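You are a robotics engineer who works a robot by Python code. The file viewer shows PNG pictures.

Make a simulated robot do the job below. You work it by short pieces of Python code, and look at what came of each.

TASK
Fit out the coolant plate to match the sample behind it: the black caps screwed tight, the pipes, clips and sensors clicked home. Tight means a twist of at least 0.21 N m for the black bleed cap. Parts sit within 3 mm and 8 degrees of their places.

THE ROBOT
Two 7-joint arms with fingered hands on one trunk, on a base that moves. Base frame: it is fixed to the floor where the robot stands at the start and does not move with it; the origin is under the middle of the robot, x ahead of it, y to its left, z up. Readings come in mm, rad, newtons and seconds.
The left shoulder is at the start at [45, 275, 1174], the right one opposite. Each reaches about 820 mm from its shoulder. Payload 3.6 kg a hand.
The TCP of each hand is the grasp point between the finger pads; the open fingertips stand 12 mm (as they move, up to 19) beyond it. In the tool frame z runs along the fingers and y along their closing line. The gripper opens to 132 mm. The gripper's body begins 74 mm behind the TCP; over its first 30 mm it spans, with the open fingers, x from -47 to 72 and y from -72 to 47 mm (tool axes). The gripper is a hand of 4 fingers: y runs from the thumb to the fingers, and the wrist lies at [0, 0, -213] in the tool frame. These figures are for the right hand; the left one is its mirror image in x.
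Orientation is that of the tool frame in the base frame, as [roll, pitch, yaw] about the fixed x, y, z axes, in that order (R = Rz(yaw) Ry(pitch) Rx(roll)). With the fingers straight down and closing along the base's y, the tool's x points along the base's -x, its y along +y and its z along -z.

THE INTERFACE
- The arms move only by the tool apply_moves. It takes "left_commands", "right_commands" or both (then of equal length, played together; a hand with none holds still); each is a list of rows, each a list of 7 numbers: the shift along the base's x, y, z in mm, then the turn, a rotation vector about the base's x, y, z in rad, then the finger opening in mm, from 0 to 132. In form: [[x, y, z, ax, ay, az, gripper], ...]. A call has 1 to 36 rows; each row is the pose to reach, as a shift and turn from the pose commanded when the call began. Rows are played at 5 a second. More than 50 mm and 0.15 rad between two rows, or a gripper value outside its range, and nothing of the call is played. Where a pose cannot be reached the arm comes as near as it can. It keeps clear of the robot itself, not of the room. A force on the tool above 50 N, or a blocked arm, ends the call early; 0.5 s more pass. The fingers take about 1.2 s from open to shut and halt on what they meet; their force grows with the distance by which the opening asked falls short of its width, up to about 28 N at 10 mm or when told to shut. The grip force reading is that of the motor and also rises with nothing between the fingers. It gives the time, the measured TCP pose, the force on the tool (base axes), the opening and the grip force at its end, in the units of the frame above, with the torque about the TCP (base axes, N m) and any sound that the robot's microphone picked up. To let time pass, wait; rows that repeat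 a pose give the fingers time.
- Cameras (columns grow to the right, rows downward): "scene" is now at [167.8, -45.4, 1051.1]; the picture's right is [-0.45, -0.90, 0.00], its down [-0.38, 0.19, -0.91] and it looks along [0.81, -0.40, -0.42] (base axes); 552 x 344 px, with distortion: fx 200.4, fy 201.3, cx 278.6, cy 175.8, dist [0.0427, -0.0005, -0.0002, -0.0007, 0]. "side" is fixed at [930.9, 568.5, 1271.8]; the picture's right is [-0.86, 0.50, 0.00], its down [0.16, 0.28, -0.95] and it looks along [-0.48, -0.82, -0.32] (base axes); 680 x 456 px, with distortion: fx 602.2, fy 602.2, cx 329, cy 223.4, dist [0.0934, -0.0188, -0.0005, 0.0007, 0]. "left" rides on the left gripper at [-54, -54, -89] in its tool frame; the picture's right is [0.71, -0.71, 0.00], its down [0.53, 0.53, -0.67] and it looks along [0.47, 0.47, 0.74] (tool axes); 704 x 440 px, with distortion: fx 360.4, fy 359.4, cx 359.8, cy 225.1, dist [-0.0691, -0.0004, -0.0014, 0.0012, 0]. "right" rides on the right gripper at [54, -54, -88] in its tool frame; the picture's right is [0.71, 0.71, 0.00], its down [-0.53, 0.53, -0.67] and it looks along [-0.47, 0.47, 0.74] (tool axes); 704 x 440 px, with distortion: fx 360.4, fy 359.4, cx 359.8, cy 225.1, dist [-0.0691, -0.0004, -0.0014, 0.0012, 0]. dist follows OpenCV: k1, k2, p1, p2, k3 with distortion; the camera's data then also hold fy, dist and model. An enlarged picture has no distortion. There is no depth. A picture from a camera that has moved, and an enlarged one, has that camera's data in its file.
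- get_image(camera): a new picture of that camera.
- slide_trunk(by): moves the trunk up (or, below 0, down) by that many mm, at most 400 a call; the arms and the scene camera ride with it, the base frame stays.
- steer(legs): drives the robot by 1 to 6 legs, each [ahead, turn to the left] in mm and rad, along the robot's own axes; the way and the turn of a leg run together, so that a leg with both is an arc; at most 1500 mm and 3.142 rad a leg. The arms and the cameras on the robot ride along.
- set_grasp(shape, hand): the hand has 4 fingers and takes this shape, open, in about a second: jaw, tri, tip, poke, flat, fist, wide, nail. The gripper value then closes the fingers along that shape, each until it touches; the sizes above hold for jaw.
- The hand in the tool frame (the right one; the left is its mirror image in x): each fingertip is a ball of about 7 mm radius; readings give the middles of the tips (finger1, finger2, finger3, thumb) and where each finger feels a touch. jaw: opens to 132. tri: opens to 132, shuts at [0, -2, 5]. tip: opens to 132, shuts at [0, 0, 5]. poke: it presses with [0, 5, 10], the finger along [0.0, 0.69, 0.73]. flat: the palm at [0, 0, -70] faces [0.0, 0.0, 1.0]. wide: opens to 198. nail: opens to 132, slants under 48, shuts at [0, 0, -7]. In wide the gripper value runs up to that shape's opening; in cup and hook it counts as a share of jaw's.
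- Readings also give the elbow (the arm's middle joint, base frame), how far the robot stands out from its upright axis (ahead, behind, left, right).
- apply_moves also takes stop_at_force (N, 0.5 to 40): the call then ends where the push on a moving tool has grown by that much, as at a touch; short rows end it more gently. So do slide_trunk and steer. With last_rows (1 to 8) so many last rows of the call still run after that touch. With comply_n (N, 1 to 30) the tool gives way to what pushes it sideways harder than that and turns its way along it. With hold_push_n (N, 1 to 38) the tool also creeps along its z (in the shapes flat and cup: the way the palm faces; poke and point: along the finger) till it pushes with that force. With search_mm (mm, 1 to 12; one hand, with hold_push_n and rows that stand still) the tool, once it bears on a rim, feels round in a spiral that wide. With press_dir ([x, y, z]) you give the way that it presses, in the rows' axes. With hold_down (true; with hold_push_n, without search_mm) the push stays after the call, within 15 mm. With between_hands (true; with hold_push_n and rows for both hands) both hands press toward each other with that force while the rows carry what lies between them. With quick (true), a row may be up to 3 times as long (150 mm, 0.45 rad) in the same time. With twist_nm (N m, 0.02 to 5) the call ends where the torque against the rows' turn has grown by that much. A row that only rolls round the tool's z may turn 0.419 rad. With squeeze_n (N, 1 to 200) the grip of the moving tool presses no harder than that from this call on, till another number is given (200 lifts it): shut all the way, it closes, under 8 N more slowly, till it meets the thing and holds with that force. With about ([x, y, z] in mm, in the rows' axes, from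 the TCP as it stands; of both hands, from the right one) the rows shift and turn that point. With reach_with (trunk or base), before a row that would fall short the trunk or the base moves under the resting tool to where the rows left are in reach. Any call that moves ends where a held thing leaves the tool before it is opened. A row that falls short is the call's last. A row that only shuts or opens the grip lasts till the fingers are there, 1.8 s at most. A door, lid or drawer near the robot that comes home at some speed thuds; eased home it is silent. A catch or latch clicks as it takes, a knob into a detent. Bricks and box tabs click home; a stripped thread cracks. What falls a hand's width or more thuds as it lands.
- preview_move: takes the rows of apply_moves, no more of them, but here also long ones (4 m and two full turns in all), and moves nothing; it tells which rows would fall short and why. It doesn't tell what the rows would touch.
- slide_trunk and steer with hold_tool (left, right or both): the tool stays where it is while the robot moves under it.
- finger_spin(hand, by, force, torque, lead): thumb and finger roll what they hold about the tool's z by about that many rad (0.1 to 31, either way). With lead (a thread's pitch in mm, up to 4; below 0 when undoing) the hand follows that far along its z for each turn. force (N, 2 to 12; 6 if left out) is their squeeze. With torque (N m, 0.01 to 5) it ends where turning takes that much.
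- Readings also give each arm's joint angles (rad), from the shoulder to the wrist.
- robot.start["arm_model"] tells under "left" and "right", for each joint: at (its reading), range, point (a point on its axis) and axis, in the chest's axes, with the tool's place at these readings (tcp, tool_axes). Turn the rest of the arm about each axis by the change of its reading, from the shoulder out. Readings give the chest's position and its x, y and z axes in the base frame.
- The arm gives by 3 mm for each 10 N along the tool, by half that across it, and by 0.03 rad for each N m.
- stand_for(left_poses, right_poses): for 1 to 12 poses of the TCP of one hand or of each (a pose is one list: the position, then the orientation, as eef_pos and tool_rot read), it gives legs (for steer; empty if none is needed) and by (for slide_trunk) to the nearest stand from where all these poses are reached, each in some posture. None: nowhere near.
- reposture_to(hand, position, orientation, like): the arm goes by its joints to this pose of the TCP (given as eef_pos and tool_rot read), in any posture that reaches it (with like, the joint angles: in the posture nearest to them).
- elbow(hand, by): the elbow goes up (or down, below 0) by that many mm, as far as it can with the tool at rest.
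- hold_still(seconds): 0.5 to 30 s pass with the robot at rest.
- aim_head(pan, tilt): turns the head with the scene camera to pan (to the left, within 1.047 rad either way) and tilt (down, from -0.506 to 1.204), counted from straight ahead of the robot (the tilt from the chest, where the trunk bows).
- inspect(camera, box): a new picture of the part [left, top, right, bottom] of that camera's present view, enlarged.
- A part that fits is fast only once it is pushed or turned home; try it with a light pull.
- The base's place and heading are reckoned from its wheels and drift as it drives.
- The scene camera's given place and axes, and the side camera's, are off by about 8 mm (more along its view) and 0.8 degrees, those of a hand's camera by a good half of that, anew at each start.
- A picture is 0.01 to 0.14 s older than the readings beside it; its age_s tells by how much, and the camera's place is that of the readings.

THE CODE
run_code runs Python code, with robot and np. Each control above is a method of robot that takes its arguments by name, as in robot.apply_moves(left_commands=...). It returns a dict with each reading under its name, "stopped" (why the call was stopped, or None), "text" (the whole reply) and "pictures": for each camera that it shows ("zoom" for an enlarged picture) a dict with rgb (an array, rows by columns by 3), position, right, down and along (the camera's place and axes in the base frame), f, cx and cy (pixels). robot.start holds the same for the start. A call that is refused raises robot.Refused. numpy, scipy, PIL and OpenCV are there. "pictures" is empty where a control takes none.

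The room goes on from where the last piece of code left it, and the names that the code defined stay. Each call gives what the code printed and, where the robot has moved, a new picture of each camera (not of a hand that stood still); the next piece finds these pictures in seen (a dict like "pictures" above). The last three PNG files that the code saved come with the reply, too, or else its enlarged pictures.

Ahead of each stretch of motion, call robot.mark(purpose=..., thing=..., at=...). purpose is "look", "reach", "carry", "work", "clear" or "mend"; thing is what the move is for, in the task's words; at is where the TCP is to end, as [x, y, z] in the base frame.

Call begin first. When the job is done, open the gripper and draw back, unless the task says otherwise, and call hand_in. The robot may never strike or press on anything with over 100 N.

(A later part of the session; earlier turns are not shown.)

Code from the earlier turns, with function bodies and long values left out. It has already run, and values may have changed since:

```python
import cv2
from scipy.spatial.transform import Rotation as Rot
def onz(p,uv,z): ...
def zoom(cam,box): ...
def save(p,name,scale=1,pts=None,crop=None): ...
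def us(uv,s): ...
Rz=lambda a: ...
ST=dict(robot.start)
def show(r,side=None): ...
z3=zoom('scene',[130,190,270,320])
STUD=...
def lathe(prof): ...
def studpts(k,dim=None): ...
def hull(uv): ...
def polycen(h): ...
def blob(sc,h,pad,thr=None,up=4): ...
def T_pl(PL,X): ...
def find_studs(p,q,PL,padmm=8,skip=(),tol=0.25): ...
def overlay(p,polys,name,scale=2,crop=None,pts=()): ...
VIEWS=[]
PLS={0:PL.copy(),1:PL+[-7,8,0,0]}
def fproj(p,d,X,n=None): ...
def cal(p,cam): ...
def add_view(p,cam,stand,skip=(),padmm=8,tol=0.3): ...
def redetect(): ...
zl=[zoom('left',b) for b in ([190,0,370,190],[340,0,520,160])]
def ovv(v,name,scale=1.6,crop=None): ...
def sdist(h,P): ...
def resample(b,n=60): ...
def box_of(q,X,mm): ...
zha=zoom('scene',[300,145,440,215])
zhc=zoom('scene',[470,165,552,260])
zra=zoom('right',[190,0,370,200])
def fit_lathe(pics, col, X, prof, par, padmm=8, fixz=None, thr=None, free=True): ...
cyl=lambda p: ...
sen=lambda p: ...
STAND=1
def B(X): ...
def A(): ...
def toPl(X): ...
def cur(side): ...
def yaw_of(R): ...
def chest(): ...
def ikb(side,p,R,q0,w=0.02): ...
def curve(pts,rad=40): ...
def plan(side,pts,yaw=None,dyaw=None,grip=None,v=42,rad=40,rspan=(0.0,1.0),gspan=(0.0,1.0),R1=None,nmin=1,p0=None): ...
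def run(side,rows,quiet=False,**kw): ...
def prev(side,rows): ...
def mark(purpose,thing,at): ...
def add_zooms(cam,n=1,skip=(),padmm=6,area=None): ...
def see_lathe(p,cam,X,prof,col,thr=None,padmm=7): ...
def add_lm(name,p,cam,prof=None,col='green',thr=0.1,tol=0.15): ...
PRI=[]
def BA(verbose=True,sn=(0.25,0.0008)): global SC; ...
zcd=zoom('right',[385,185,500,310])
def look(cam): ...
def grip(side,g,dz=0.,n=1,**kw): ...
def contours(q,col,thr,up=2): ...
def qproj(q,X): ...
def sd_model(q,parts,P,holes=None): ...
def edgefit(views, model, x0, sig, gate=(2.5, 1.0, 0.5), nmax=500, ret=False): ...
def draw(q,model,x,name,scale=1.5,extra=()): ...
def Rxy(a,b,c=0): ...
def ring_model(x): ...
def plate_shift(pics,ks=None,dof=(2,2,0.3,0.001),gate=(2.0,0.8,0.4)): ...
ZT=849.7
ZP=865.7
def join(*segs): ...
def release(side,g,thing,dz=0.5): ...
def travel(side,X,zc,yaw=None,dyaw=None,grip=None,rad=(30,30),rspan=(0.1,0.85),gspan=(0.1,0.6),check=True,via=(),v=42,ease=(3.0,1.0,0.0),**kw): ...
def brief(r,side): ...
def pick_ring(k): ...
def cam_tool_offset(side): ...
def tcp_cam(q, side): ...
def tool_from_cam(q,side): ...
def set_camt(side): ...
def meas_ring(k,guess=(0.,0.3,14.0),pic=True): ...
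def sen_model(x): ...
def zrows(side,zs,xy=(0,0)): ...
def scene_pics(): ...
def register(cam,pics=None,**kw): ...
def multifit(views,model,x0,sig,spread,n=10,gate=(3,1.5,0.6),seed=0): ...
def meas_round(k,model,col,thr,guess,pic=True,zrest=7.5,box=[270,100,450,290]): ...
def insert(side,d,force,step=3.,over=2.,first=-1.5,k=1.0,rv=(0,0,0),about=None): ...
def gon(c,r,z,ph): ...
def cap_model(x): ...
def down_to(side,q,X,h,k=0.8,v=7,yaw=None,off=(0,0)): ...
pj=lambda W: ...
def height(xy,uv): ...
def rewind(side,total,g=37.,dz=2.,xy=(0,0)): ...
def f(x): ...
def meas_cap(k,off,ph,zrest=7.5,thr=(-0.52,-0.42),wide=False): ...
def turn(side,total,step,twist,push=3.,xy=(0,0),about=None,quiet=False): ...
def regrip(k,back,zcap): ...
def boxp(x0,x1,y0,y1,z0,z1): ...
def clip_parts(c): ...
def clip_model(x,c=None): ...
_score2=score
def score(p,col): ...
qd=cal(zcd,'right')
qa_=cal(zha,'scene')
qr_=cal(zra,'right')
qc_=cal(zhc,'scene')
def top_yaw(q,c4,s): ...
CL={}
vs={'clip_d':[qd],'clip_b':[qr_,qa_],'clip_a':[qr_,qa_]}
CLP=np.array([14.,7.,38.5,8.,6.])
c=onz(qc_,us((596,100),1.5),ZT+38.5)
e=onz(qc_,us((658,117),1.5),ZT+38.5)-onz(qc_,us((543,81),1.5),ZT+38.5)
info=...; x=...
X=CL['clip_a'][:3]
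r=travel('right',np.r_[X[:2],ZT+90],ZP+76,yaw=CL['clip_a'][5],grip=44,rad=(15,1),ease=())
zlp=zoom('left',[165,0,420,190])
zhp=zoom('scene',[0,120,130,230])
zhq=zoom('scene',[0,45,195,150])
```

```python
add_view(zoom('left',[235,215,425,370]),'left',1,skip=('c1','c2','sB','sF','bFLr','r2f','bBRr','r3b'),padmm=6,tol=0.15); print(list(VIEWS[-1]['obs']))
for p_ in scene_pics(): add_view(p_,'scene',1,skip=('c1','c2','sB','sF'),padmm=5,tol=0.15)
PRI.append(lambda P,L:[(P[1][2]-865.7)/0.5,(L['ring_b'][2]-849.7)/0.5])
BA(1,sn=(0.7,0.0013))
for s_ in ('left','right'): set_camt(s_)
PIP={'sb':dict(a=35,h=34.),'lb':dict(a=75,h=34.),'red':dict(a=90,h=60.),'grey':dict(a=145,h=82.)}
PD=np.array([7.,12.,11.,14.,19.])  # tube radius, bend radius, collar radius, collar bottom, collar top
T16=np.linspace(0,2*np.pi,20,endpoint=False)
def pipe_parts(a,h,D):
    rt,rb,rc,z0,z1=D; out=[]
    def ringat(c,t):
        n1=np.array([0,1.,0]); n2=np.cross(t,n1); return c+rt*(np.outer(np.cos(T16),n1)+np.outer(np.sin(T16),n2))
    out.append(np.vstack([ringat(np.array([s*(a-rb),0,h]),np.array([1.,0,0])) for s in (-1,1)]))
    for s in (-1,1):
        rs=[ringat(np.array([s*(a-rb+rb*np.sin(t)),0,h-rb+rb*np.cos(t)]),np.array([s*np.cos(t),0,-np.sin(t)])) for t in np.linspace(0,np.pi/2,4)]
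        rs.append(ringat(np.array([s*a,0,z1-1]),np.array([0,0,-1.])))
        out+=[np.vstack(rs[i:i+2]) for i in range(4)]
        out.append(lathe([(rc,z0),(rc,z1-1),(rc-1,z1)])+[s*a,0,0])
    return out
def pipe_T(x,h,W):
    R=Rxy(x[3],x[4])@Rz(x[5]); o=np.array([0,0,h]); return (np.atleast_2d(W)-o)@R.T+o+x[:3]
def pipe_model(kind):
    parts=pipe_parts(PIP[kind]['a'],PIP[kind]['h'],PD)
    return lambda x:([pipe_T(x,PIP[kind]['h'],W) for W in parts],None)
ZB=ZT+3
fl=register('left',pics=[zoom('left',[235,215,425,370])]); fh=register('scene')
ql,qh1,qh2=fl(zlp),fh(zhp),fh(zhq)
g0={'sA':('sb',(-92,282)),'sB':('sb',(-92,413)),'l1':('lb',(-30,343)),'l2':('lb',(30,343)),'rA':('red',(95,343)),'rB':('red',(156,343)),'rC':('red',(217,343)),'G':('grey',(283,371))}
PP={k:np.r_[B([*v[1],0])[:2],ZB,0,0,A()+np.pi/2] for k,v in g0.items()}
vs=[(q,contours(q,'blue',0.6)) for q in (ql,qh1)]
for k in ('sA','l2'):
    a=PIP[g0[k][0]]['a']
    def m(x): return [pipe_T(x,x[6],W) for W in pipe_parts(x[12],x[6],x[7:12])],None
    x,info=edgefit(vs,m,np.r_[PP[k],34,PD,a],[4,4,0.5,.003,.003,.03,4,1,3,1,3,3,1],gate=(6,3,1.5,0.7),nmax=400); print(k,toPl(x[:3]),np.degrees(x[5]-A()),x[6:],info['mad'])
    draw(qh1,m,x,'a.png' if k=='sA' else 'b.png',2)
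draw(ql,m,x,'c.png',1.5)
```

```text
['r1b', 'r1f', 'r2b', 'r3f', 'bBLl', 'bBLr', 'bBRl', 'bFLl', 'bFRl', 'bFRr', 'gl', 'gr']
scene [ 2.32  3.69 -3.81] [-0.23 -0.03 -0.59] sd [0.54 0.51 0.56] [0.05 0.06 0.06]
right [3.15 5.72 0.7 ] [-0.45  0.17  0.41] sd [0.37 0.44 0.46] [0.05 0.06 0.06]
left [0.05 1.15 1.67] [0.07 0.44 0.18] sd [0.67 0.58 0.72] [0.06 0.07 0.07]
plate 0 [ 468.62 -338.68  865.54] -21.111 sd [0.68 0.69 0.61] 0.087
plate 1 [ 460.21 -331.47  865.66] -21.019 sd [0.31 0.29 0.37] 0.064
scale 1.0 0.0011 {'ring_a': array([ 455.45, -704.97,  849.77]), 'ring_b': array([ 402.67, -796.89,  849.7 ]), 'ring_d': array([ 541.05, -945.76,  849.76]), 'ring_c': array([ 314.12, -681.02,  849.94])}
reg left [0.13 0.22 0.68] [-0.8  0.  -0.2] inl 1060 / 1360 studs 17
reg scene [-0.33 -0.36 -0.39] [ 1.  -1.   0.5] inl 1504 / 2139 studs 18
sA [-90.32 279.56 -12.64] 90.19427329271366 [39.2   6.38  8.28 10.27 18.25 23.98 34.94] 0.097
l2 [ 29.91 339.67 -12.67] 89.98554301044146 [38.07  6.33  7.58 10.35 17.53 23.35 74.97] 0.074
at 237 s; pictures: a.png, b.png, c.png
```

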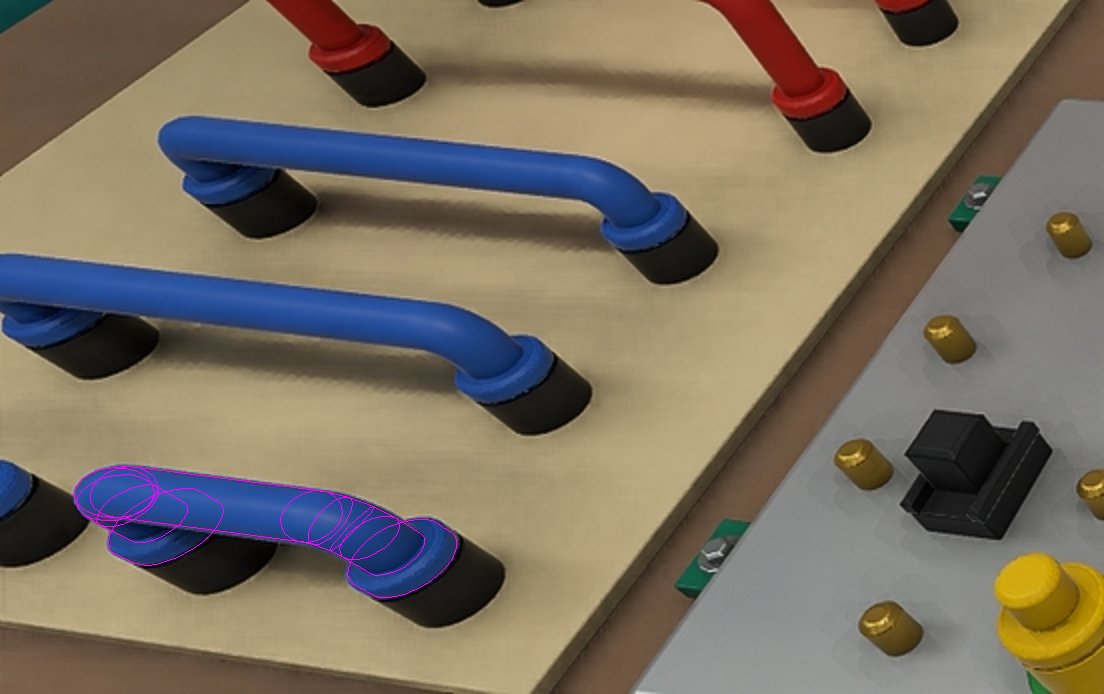

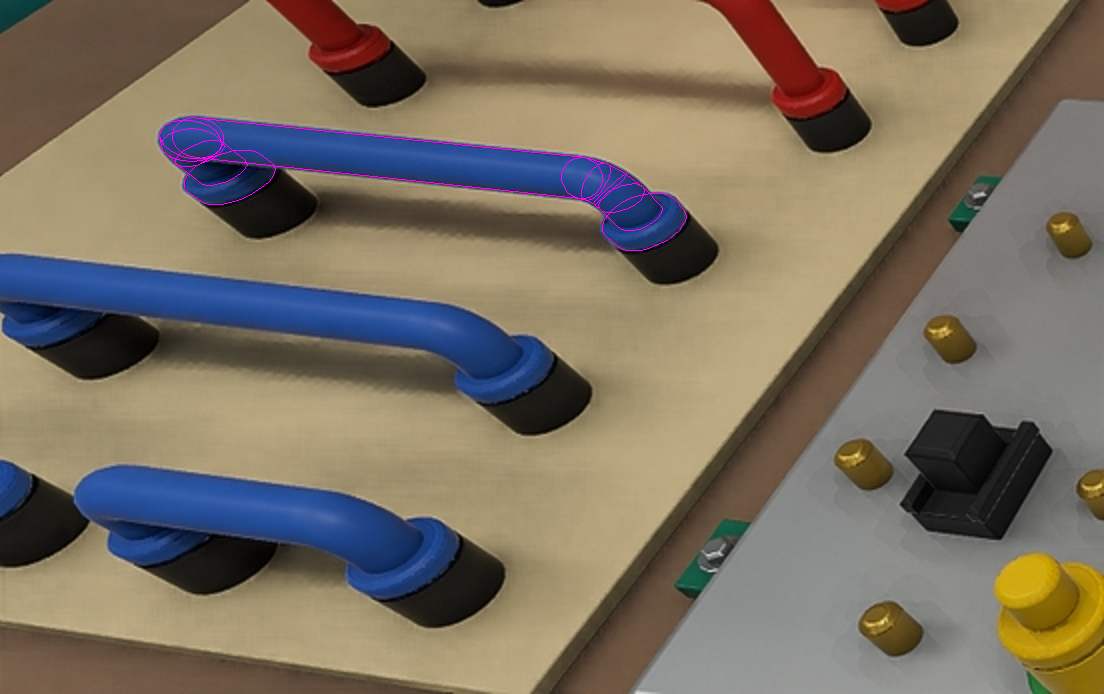

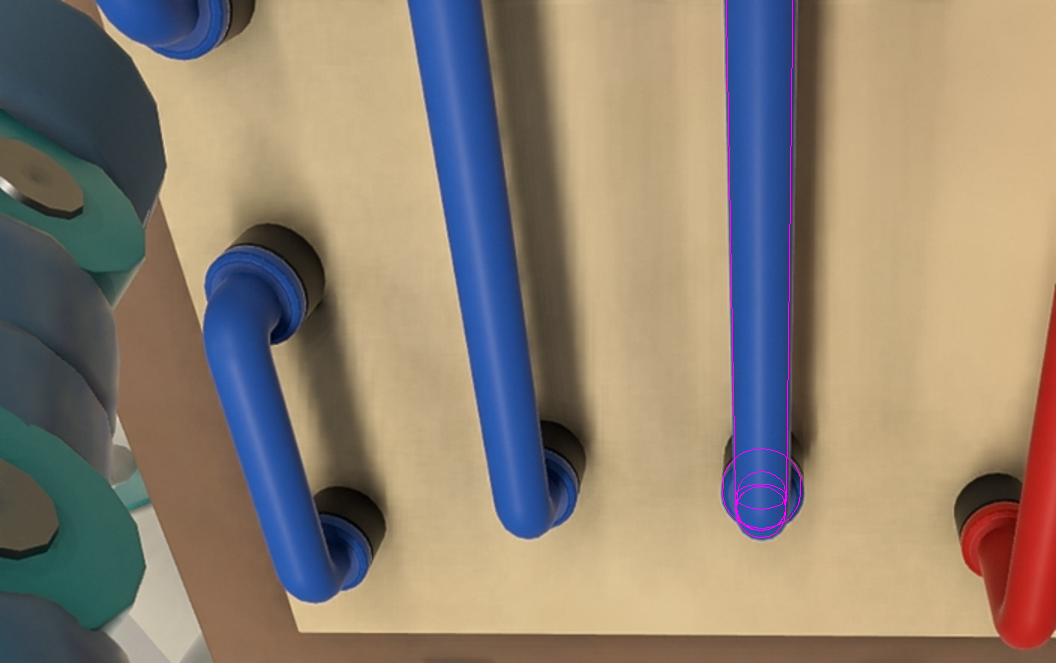

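```python
xl2=x.copy(); zc=xl2[2]+xl2[10]
def ms(y): return [lathe([(y[1],y[0]-zc),(y[1],0)])+np.r_[pipe_T(xl2,38,[s*75,0,0])[0,:2],zc] for s in (-1,1)],None
y,info=edgefit([(qh1,contours(qh1,'cap',-0.85)),(ql,contours(ql,'cap',-1.0))],ms,[ZB+1.5,10.4],[2,0.3],gate=(3,1.5,0.7)); print(y,zc,info)
ZB=y[0]; dz=ZB-xl2[2]
PD=np.array([6.4,8.,10.35,17.8-dz,23.6-dz]); PIP['sb']['h']=PIP['lb']['h']=38.5-dz; print(PD,PIP)
_score3=score
def score(p,col):
    if col=='grey':
        a=cv2.GaussianBlur(p['rgb'].astype(np.float32),(0,0),0.6); R_,B_=a[...,0],a[...,2]; return (B_+3)/(R_+3)
    return _score3(p,col)
COL={'sb':('blue',0.6),'lb':('blue',0.6),'red':('red',0.85),'grey':('grey',0.96)}
KIND={k:v[0] for k,v in g0.items()}
zl2=fl(zoom('left',[380,0,640,200]))
for k in PP:
    kind=KIND[k]; vs=[(q,contours(q,*COL[kind])) for q in ((ql,qh1) if kind in('sb','lb') else (zl2,qh2))]
    x0=np.r_[B([g0[k][1][0],g0[k][1][1]-3,0])[:2],ZB,0,0,A()+np.pi/2]; a=PIP[kind]['a']
    if kind in('red','grey') and k in('rA','G'):
        def m(x): return [pipe_T(x,x[6],W) for W in pipe_parts(a,x[6],PD)],None
        x,info=edgefit(vs,m,np.r_[x0,PIP[kind]['h']],[3,3,0.4,.003,.003,.01,6],gate=(7,4,1.5,0.7),nmax=400); PIP[kind]['h']=round(x[6],1); x=x[:6]
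    else: x,info=edgefit(vs,pipe_model(kind),x0,[3,3,0.4,.003,.003,.01],gate=(5,2,0.7),nmax=300)
    PP[k]=x; print(k,toPl(x[:3]),round(np.degrees(x[5]-A()),2),PIP[kind]['h'],info['mad'],info['n'])
overlay(qh2,[(hull(qproj(qh2,W)),(255,0,255)) for k in ('rA','rB','rC','G') for W in pipe_model(KIND[k])(PP[k])[0]],'a.png',2)
SAD=np.array([16.,10.5,9.,7.5,13.,7.3,6.5,27.,2.])
def saddle_parts(s):
    L,W,h0,g,h1,a,b,H,c=s
    return [boxp(-L,L,-W,W,0,h0),boxp(-L,L,-W,-g,h0,h1),boxp(-L,L,g,W,h0,h1),np.vstack([boxp(-a,a,-b,b,h0,H-c),boxp(-a+c,a-c,-b+c,b-c,H-c,H)])]
SPOS={'FL':(-45,110),'FR':(-45,-55),'BL':(45,55),'BR':(45,-110)}
q3=cal(z3,'scene'); qv=[cal(p_,'left') for p_ in zl]
def msad(s): return [T_pl(PLS[1]+np.r_[s[9:12],0],W+[*xy,0]) for xy in SPOS.values() for W in saddle_parts(s[:9])],None
s,info=edgefit([(q3,contours(q3,'cap',-0.85))]+[(q,contours(q,'cap',-1.1)) for q in qv],msad,np.r_[SAD,0,0,0],[2,2,2,1.5,2,1.5,1.5,3,0.7,.5,.5,.5],gate=(3,1.5,0.7),nmax=700); print(s,info['mad'])
draw(q3,msad,s,'b.png',2.2)
```

```text
[855.13  10.35] 870.5212883624292 {'n': [341, 137], 'mad': 0.147, 'sd': array([0.08, 0.04])}
[ 6.4   8.   10.35 15.67 21.47] {'sb': {'a': 35, 'h': np.float64(36.366639706931664)}, 'lb': {'a': 75, 'h': np.float64(36.366639706931664)}, 'red': {'a': 90, 'h': 60.0}, 'grey': {'a': 145, 'h': 82.0}}
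sA [-90.33 279.47  -9.91] 90.18 36.366639706931664 0.102 [300, 300]
sB [-90.49 409.82 -10.24] 90.03 36.366639706931664 0.128 [217, 59]
l1 [-30.3  339.61 -10.59] 90.08 36.366639706931664 0.085 [300, 300]
l2 [ 29.9  339.73 -10.99] 90.0 36.366639706931664 0.093 [300, 300]
rA [ 95.23 340.1  -11.07] 90.07 64.6 0.206 [400, 400]
rB [155.46 340.02 -11.24] 89.94 64.6 0.226 [300, 300]
rC [216.86 341.8  -12.33] 90.26 64.6 0.275 [300, 300]
G [282.23 366.74 -10.44] 89.77 85.8 0.171 [96, 400]
[14.77 10.82  9.19  7.76 14.18  7.05  6.81 28.59  1.56  1.08 -0.   -0.68] 0.096
at 237 s; pictures: a.png, b.png
```

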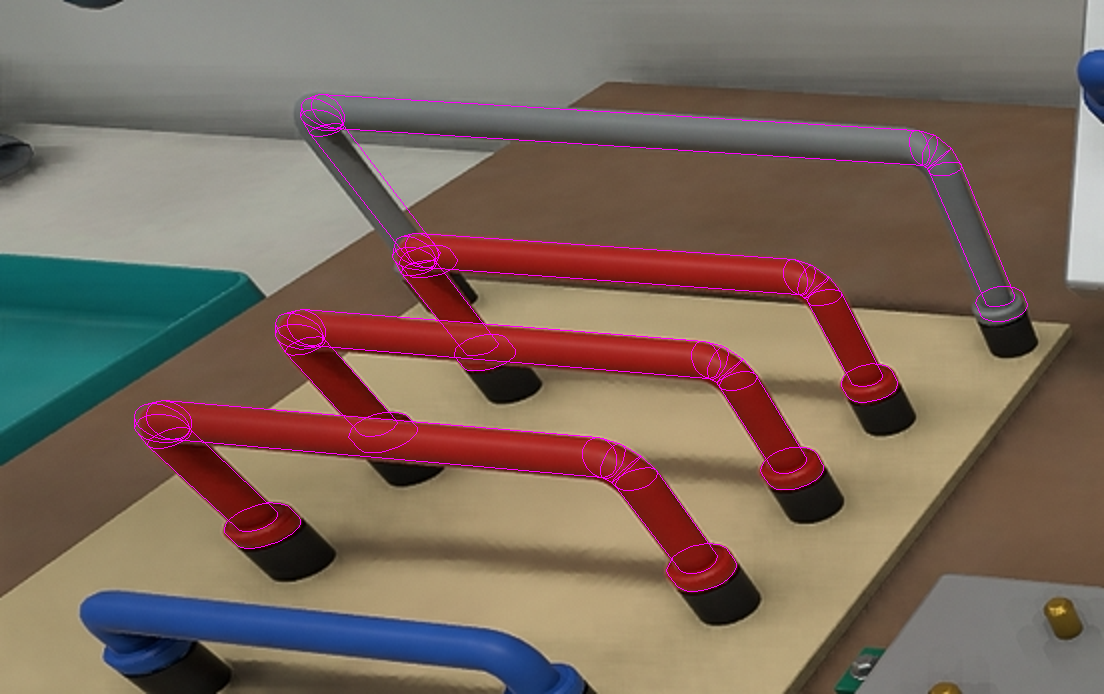

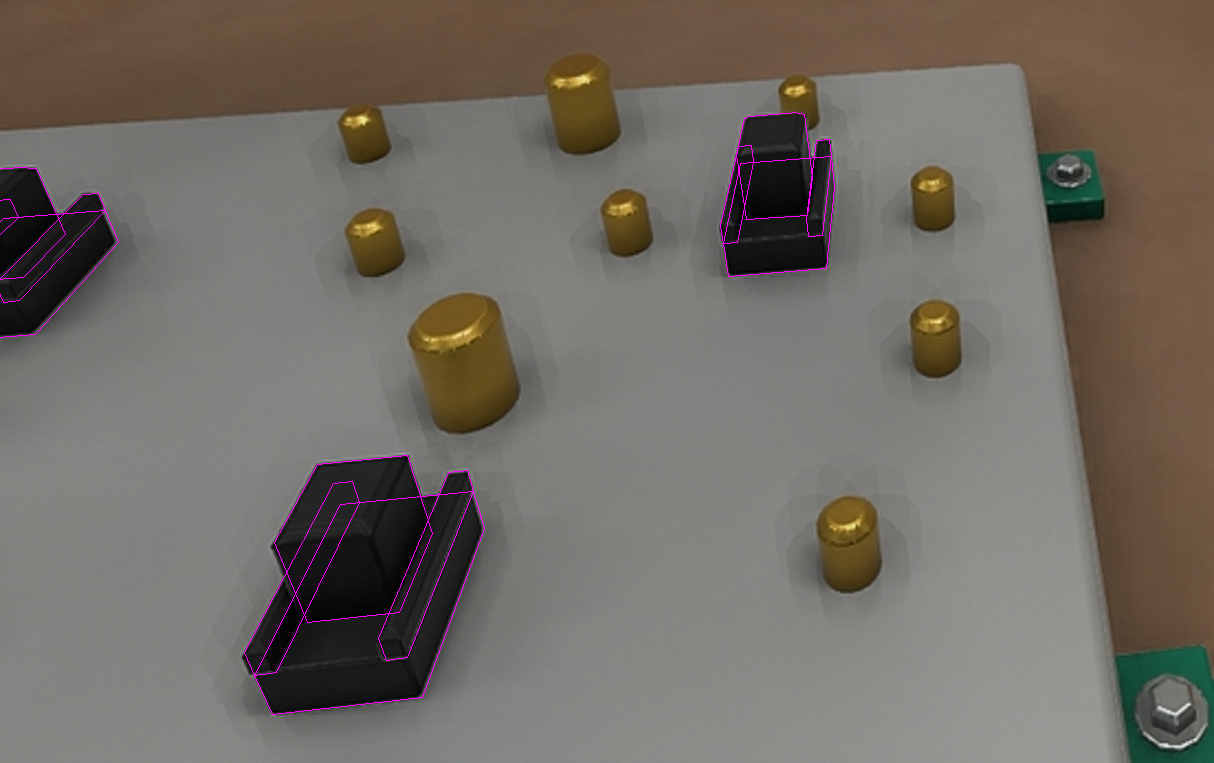

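```python
SAD=np.array([15.,10.8,9.5,7.75,14.,7.,7.,28.3,1.6]); ZB=855.0; ZP=PLS[1][2]
PIP['sb']['h']=PIP['lb']['h']=36.2; PIP['red']['h']=64.2; PIP['grey']['h']=86.
Y135=A()+np.radians(135)
X=PP['l2'][:3].copy(); X[2]=ZB; mark('reach','blue pipe',X+[0,0,41])
rows=plan('left',[X+[0,0,68]],yaw=Y135,grip=38,gspan=(0,0.35),v=22); rows+=[rows[-1][:2]+[rows[-1][2]-e]+rows[-1][3:] for e in (2,4)]
if prev('left',rows): r=run('left',rows)
p=look('left'); q=cal(p,'left')
x,info=edgefit([(q,contours(q,'blue',0.7))],pipe_model('lb'),PP['l2'],[2,2,1,.003,.003,.005],gate=(3,1.5,0.6)); print(toPl(x[:3]),np.degrees(x[5]-A()),info, toPl(tcp_cam(q,'left')),np.degrees(yaw_of(tool_from_cam(q,'left'))-A()))
draw(q,pipe_model('lb'),x,'a.png',1.5)
```

```text
12 rows: every row is in reach
t=239.8 left pl=[ 29.69 340.37  54.24] yaw=135.24 tilt=[-2.1 -0.3] F=[0.4, 0.0, -0.1] M=[0.01, 0.01, -0.01] w=36.8 gf=0.0
   tips=[[-24.3, -0.2, 5.4], [0.1, 24.6, 5.0], [25.4, 0.0, 5.7], [0.0, -25.5, 6.5]] q=[1.054, 0.857, -1.297, 1.173, -1.705, 1.229, 0.962] stop=None []
[ 29.45 336.86 -13.21] 90.01026809485798 {'n': [500], 'mad': 0.108, 'sd': array([0.31, 0.8 , 0.45, 0.  , 0.  , 0.  ])} [ 29.4  339.76  53.91] -224.73395606507788
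at 240 s; pictures: scene, left, side, a.png
```

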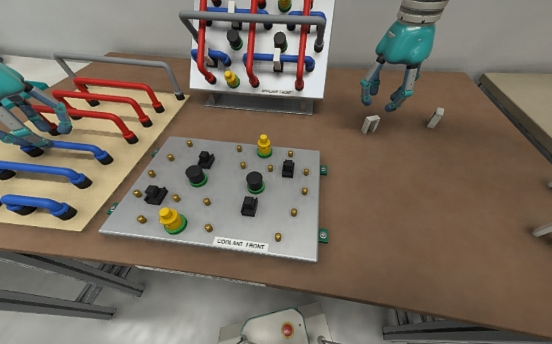

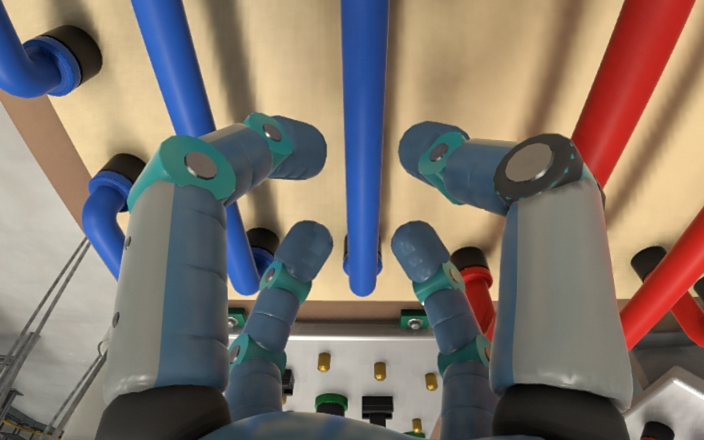

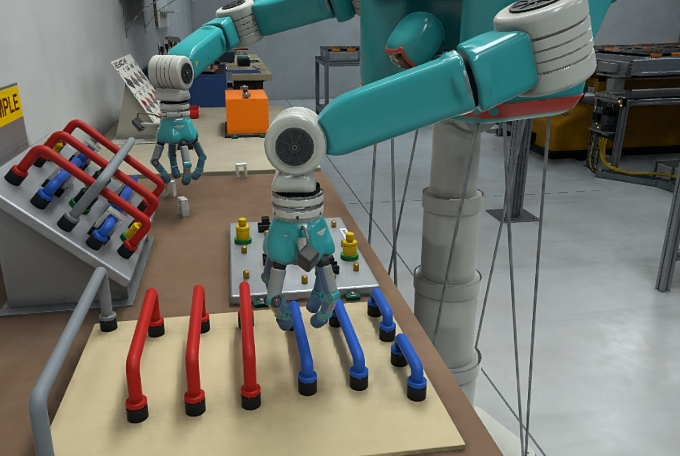

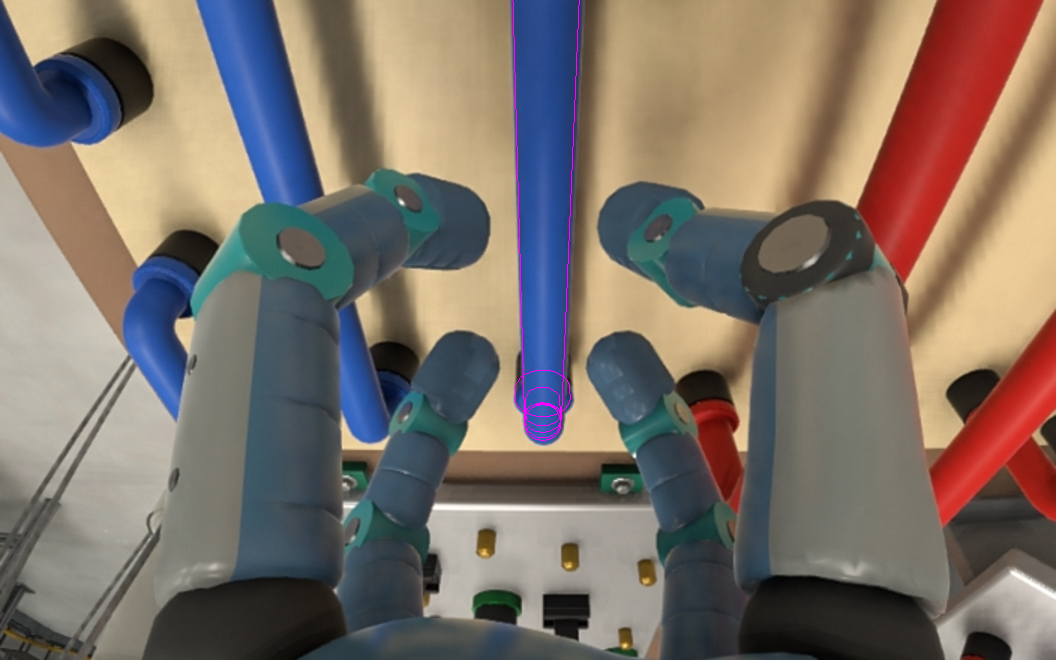

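```python
Xg=np.r_[PP['l2'][:2],ZB]
down_to('left',q,Xg,41.0,yaw=Y135,v=8)
r=grip('left',0,n=3,squeeze_n=14)
zz=zoom('left',[250,90,470,320]); save(zz,'a.png',1.3)
save(zoom('scene',[0,100,130,200]),'b.png',1.6)
```

```text
corr [  0.36  -0.16 -23.58]
t=242.7 left pl=[ 30.19 339.06  31.14] yaw=134.78 tilt=[ 3.4 -0.2] F=[0.2, 0.0, -0.4] M=[-0.01, -0.02, 0.03] w=18.1 gf=13.8
   tips=[[-16.1, 0.1, 4.8], [0.2, 16.2, 3.6], [13.6, 0.1, 5.0], [0.1, -13.9, 3.5]] q=[1.031, 0.812, -1.307, 1.11, -1.721, 1.197, 0.935] stop=None ['left_mean force: [0.0, 0.05, 0.18]', 'left_touch: [[-12.7, -2.8, 4.5], [3.1, 13.1, 3.9], [11.9, 2.7, 3.4], [-2.6, -11.8, 4.0]]']
at 243 s; pictures: scene, left, side, a.png, b.png
```

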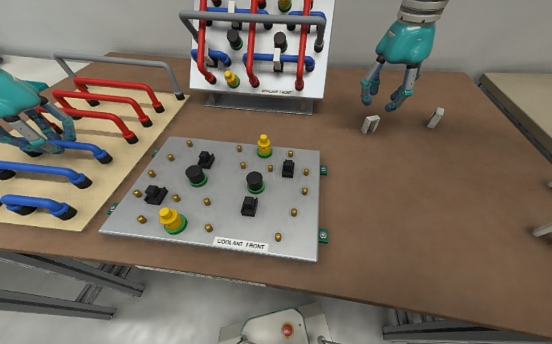

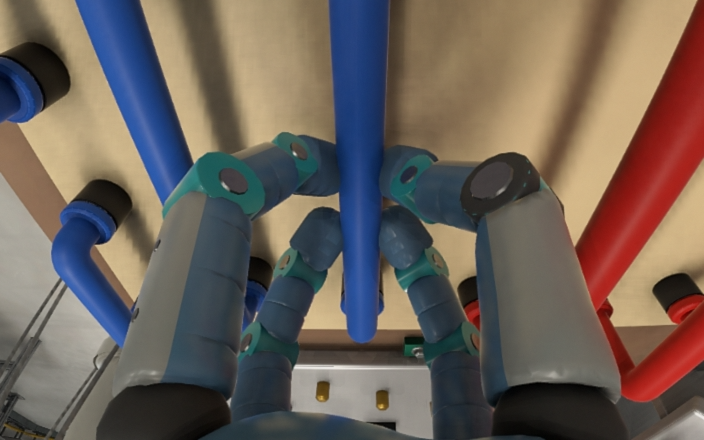

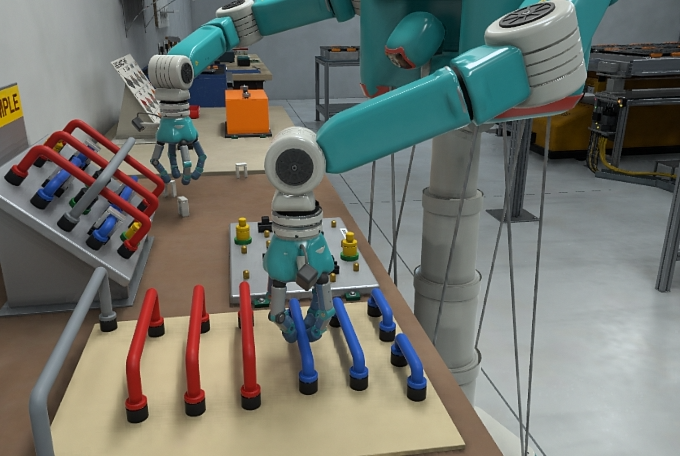

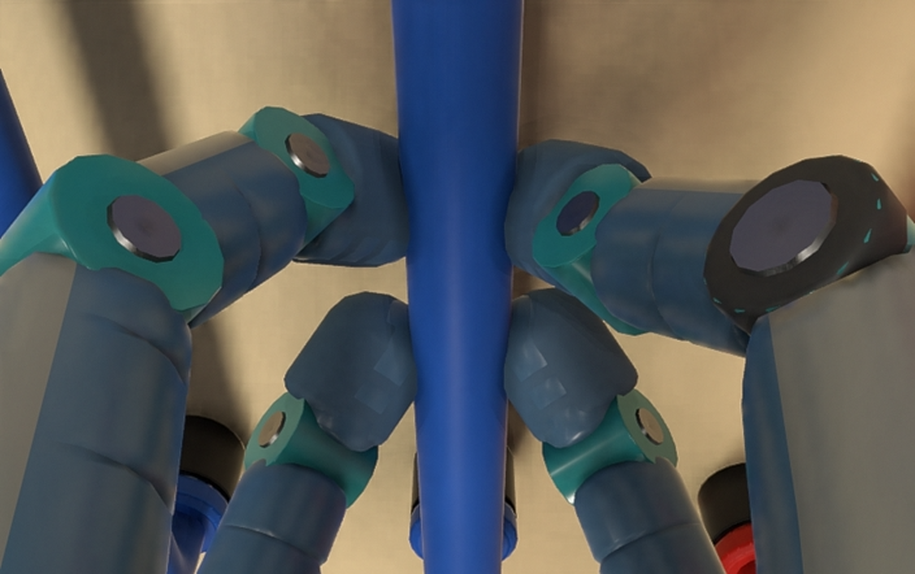

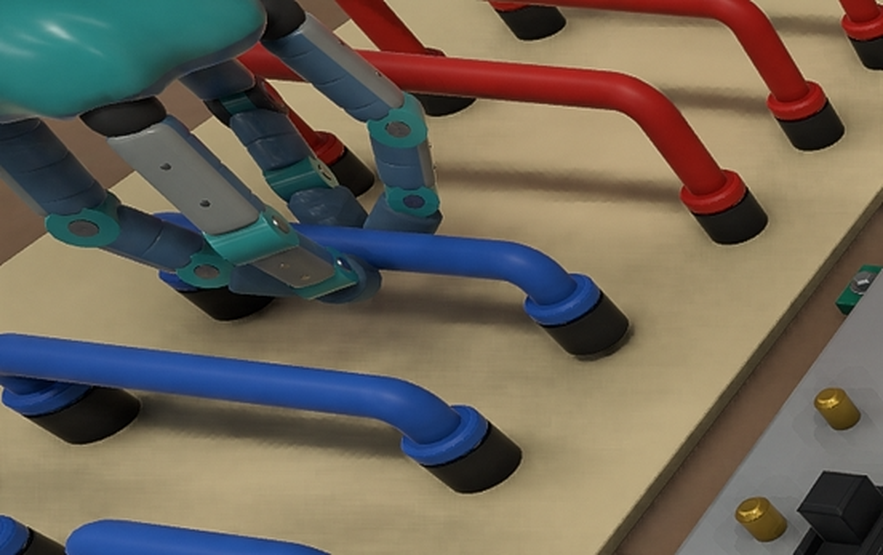

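```python
HIDE=set(['c1','c2','sB','sF'])
def visible(): return [k for k in STUD if k not in HIDE]
def meas_pipe(kind,ka,kb,side='left',xin=None,pic=True,wide=True):
    p=look(side); zz=zoom(side,[230,150,490,400])
    fr=register(side,ks=visible(),pics=[p,zz],sig=(1.5,1.5,1,0.002,0.002,0.002),gate=(3,1.5,0.8,0.5)); fh=register('scene',ks=visible())
    q1,q2=fr(p),fr(zz); P=tcp_cam(q1,side); R=tool_from_cam(q1,side); h=PIP[kind]['h']; a=PIP[kind]['a']
    Ta,Tb=B([*STUD[ka],0]),B([*STUD[kb],0]); ty=np.arctan2(*(Tb-Ta)[1::-1]); Tc=(Ta+Tb)/2
    if xin is None:
        dy=(yaw_of(R)+np.pi/4-ty+np.pi/4)%(np.pi/2)-np.pi/4
        x0=np.r_[P+R@[0,0,4.5]-[0,0,h],0,0,ty+dy]
    else: x0=xin
    qs=cal(look('scene'),'scene'); m=pipe_model(kind)
    ends=[pipe_T(x0,h,[s*a,0,h*0.5])[0] for s in (-1,1)]
    zs=[fh(zoom('scene',box_of(qs,e,max(42,h*0.75)))) for e in ends]
    col,thr=COL[kind]; vs=[(q,contours(q,col,thr)) for q in [q1,q2]+zs]
    x,info=edgefit(vs,m,x0,[2,2,2,0.04,0.04,0.02],gate=(4,2,1,0.6) if wide else (1.5,0.7),nmax=350)
    F=pipe_T(x,h,[[-a,0,0],[a,0,0]]); Rp=Rxy(x[3],x[4])@Rz(x[5]); rv=Rot.from_matrix(Rz(ty)@Rp.T).as_rotvec()
    print(ka,toPl(F[0])-[*STUD[ka],0],kb,toPl(F[1])-[*STUD[kb],0],'rv(plate)',np.round(Rz(-A())@rv*1000,1),'n',info['n'],'mad',info['mad'],'sd',info['sd'][:3],np.round(info['sd'][3:]*1000,1))
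    if pic:
        ex=[T_pl(PLS[STAND],studpts(k)+[*STUD[k],0]) for k in (ka,kb)]+[pipe_T(x,h,lathe([(10.35,0),(10.35,15.6)])+[s*a,0,0]) for s in (-1,1)]
        draw(zs[0],m,x,'a.png',1.3,extra=ex); draw(zs[1],m,x,'b.png',1.3,extra=ex); draw(q1,m,x,'c.png',1.3,extra=ex)
    c=F.mean(0); return dict(d=Tc-c,rv=rv,about=c-P,x=x,F=F)
mark('carry','blue pipe',B([45,55,41]))
r=travel('left',B([45,55,59]),ZP+84,yaw=Y135,rad=(20,15),squeeze_n=20)
M=meas_pipe('lb','bBLr','bBLl')
```

```text
t=246.0 left pl=[42.64 55.45 58.44] yaw=134.84 tilt=[-5.1  1.7] F=[0.2, -0.1, -0.7] M=[0.02, 0.01, 0.0] w=18.1 gf=20.4
   tips=[[-14.9, -0.1, 4.9], [-0.2, 15.4, 5.0], [14.1, -0.3, 4.7], [0.1, -13.9, 3.5]] q=[1.164, 0.424, -1.374, 1.41, -1.89, 1.353, 1.655] stop=None ['left_touch: [[-13.4, -2.0, 4.0], [1.7, 13.9, 3.1], [11.1, 1.4, 3.3], [-1.2, -11.0, 4.0]]']
reg left [ 0.05 -0.82  1.55] [-1.4  1.2 -0.7] inl 483 / 670 studs 6
reg scene [-0.18  0.04  0.07] [-0.3 -0.5  0.5] inl 1030 / 1517 studs 14
bBLr [-1.95 -0.78 21.22] bBLl [-2.25 -0.84 17.03] rv(plate) [27.9  2.7 -2.1] n [350, 350, 350, 350] mad 0.169 sd [0.04 0.09 0.05] [2.4 5.4 0.6]
at 246 s; pictures: scene, left, side, a.png, b.png, c.png
```

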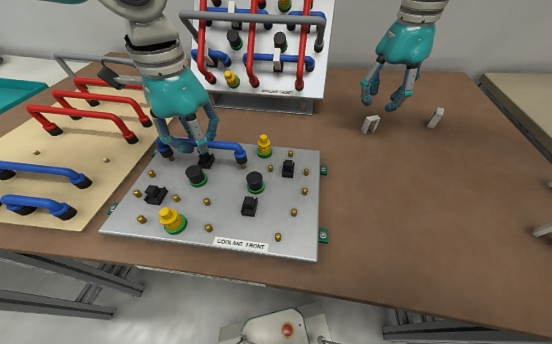

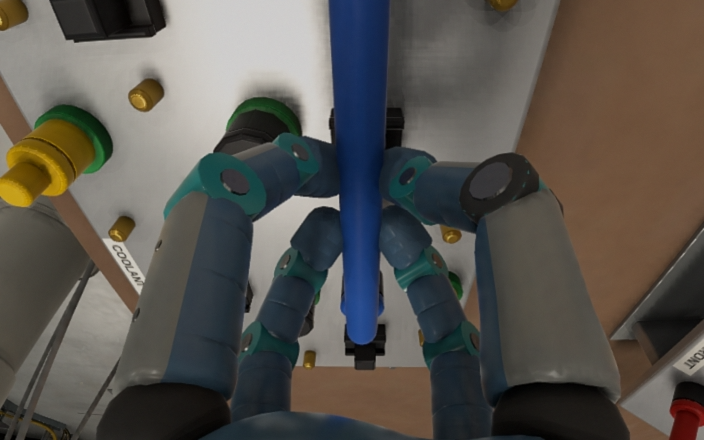

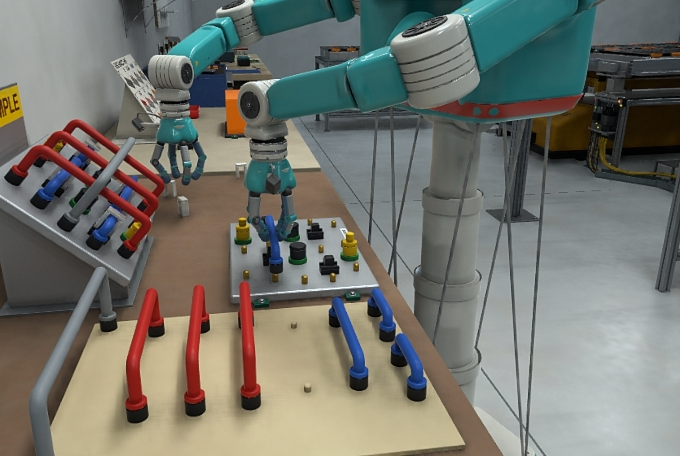

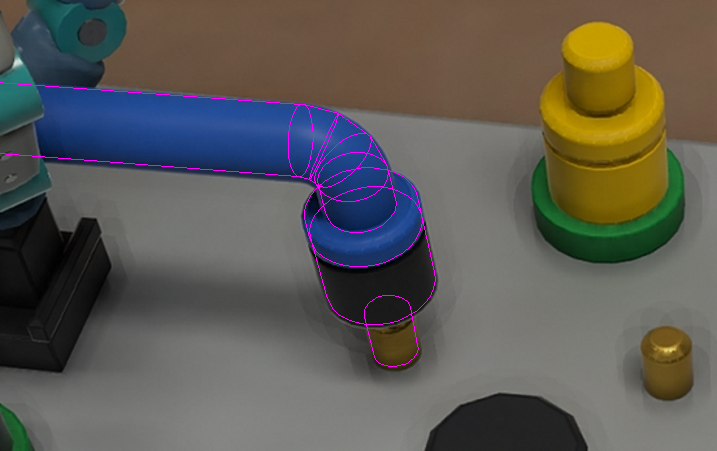

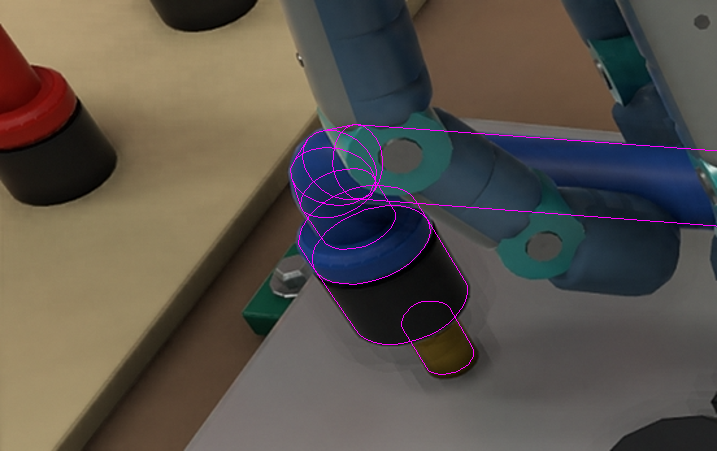

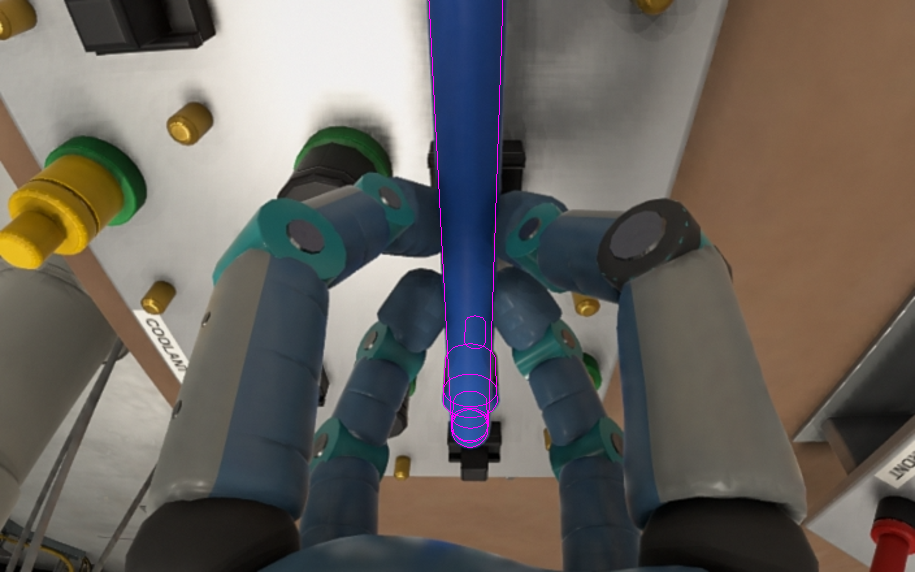

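```python
def insert_pipe(M,force=9,over=3.,side='left',bias=(0,0,0)):
    return insert(side,M['d']+Rz(A())@np.array(bias,float),force,step=2.5,over=over,first=-1.0,rv=M['rv'],about=M['about'])
r=insert_pipe(M,bias=(-0.2,0,0))
M=meas_pipe('lb','bBLr','bBLl')
```

```text
t=248.7 left pl=[45.06 54.99 37.14] yaw=134.88 tilt=[25.8 -8.9] F=[-2.7, 2.9, 5.2] M=[0.0, 0.02, -0.03] w=18.7 gf=20.4
   tips=[[-15.4, 0.3, 5.0], [-0.2, 15.4, 5.0], [12.5, -0.5, 3.6], [-0.2, -13.4, 3.8]] q=[1.152, 0.377, -1.405, 1.342, -1.923, 1.335, 1.648] stop=None ['heard: snap', 'left_touch: [[-12.5, -2.2, 2.9], [1.7, 12.7, 3.4], [10.6, 2.6, 2.7], [-1.5, -11.0, 2.4]]']
reg left [ 0.55 -1.35 -0.55] [-0.8  0.5 -0.4] inl 646 / 1016 studs 8
reg scene [ 0.4  -0.28 -0.17] [0.7 1.5 0.6] inl 1077 / 1569 studs 14
bBLr [ 0.39 -0.14  0.33] bBLl [ 0.37 -0.14  0.69] rv(plate) [-2.4 16.1 -0.1] n [350, 350, 350, 350] mad 0.14 sd [0.04 0.07 0.05] [2.1 4.8 0.6]
at 249 s; pictures: scene, left, side, a.png, b.png, c.png
```

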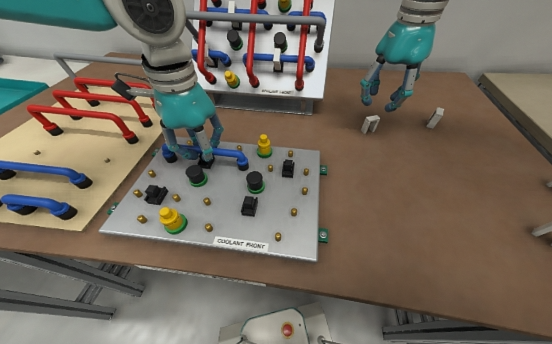

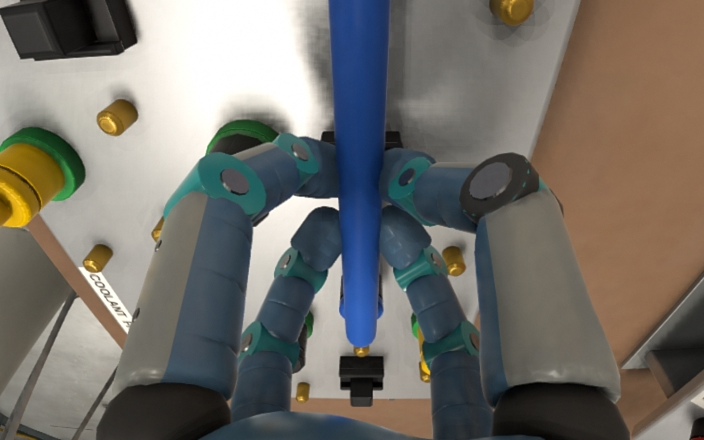

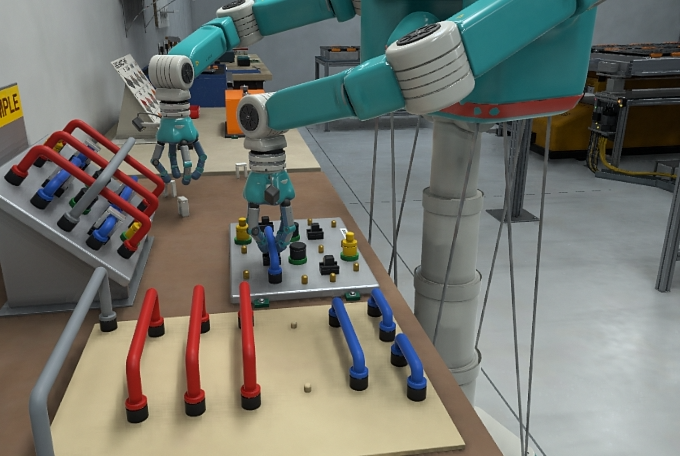

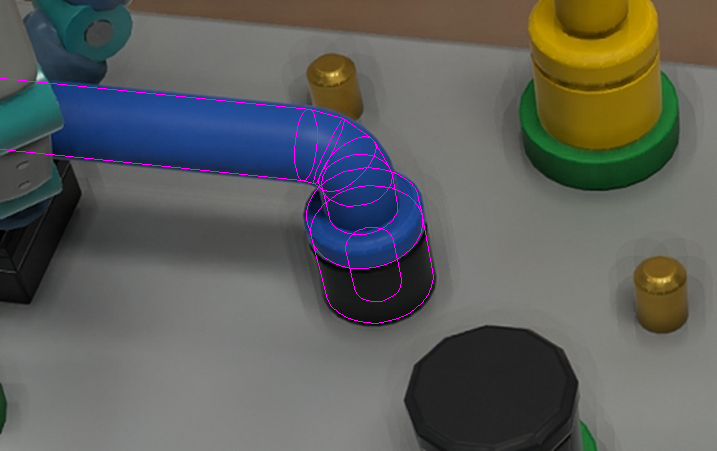

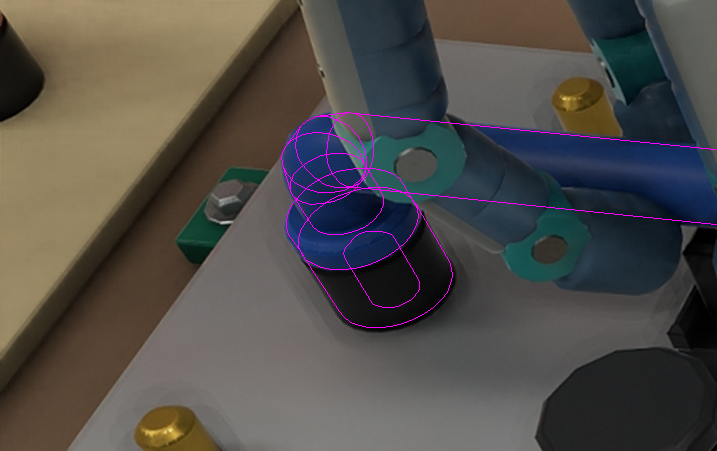

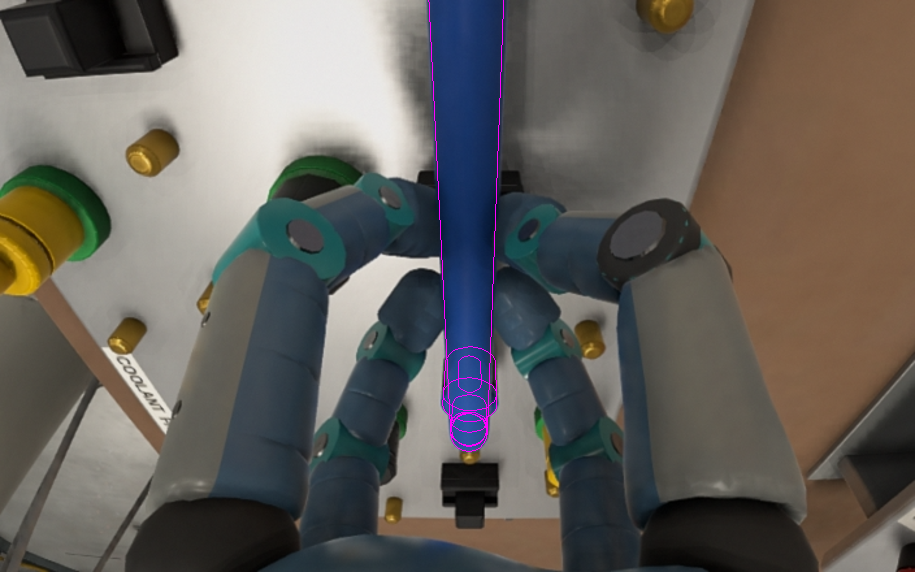

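```python
def press_pull(side,thing,press=2.5,pull=4.5):
    mark('work',thing,cur(side)[0]); F=np.array(ST[side+'_contact_force']); xy=np.clip(F[:2]*0.2,-1,1)
    run(side,zrows(side,[-press/2,-press,-press],xy=xy))
    up=float(ST[side+'_contact_force'][2]+pull)*0.45
    return run(side,zrows(side,[up*0.5,up*0.85,up,up,up]))
r=press_pull('left','blue pipe')
M=meas_pipe('lb','bBLr','bBLl',xin=M['x'],wide=False,pic=False)
```

```text
t=249.8 left pl=[45.03 55.09 36.74] yaw=134.88 tilt=[ 25.7 -11.1] F=[-3.2, 2.3, 8.3] M=[0.03, 0.03, -0.03] w=18.7 gf=20.2
   tips=[[-15.4, 0.3, 5.0], [-0.2, 15.4, 5.0], [12.5, -0.5, 3.6], [-0.2, -13.4, 3.8]] q=[1.15, 0.379, -1.405, 1.342, -1.925, 1.333, 1.648] stop=None ['left_touch: [[-12.3, -2.0, 3.1], [2.2, 12.5, 2.6], [11.4, 2.5, 2.9], [-1.7, -10.9, 3.1]]']
t=251.3 left pl=[44.77 55.2  37.64] yaw=134.88 tilt=[24.9 -9.3] F=[0.6, -0.7, -2.8] M=[-0.04, -0.01, -0.06] w=18.4 gf=19.5
   tips=[[-15.4, 0.3, 5.0], [-0.2, 15.4, 5.0], [13.1, 0.0, 4.2], [0.4, -13.3, 4.9]] q=[1.152, 0.384, -1.405, 1.353, -1.925, 1.335, 1.653] stop=None ['left_mean force: [0.0, -1.22, -2.62]', 'left_touch: [[-13.4, -2.2, 3.0], [2.2, 12.1, 2.9], [10.9, 1.7, 3.2], [-1.5, -10.8, 4.7]]']
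reg left [ 0.51 -1.31 -0.58] [-0.9  0.4 -0.3] inl 660 / 1013 studs 8
reg scene [ 0.43 -0.32 -0.25] [0.9 1.5 0.3] inl 1112 / 1571 studs 14
bBLr [ 0.18 -0.09  0.28] bBLl [ 0.09 -0.09  0.62] rv(plate) [-2.3  8.9 -0.6] n [350, 350, 350, 350] mad 0.156 sd [0.04 0.07 0.05] [2.1 4.8 0.6]
at 251 s; pictures: scene, side, 472_zoom.png, 474_zoom.png, 475_zoom.png
```

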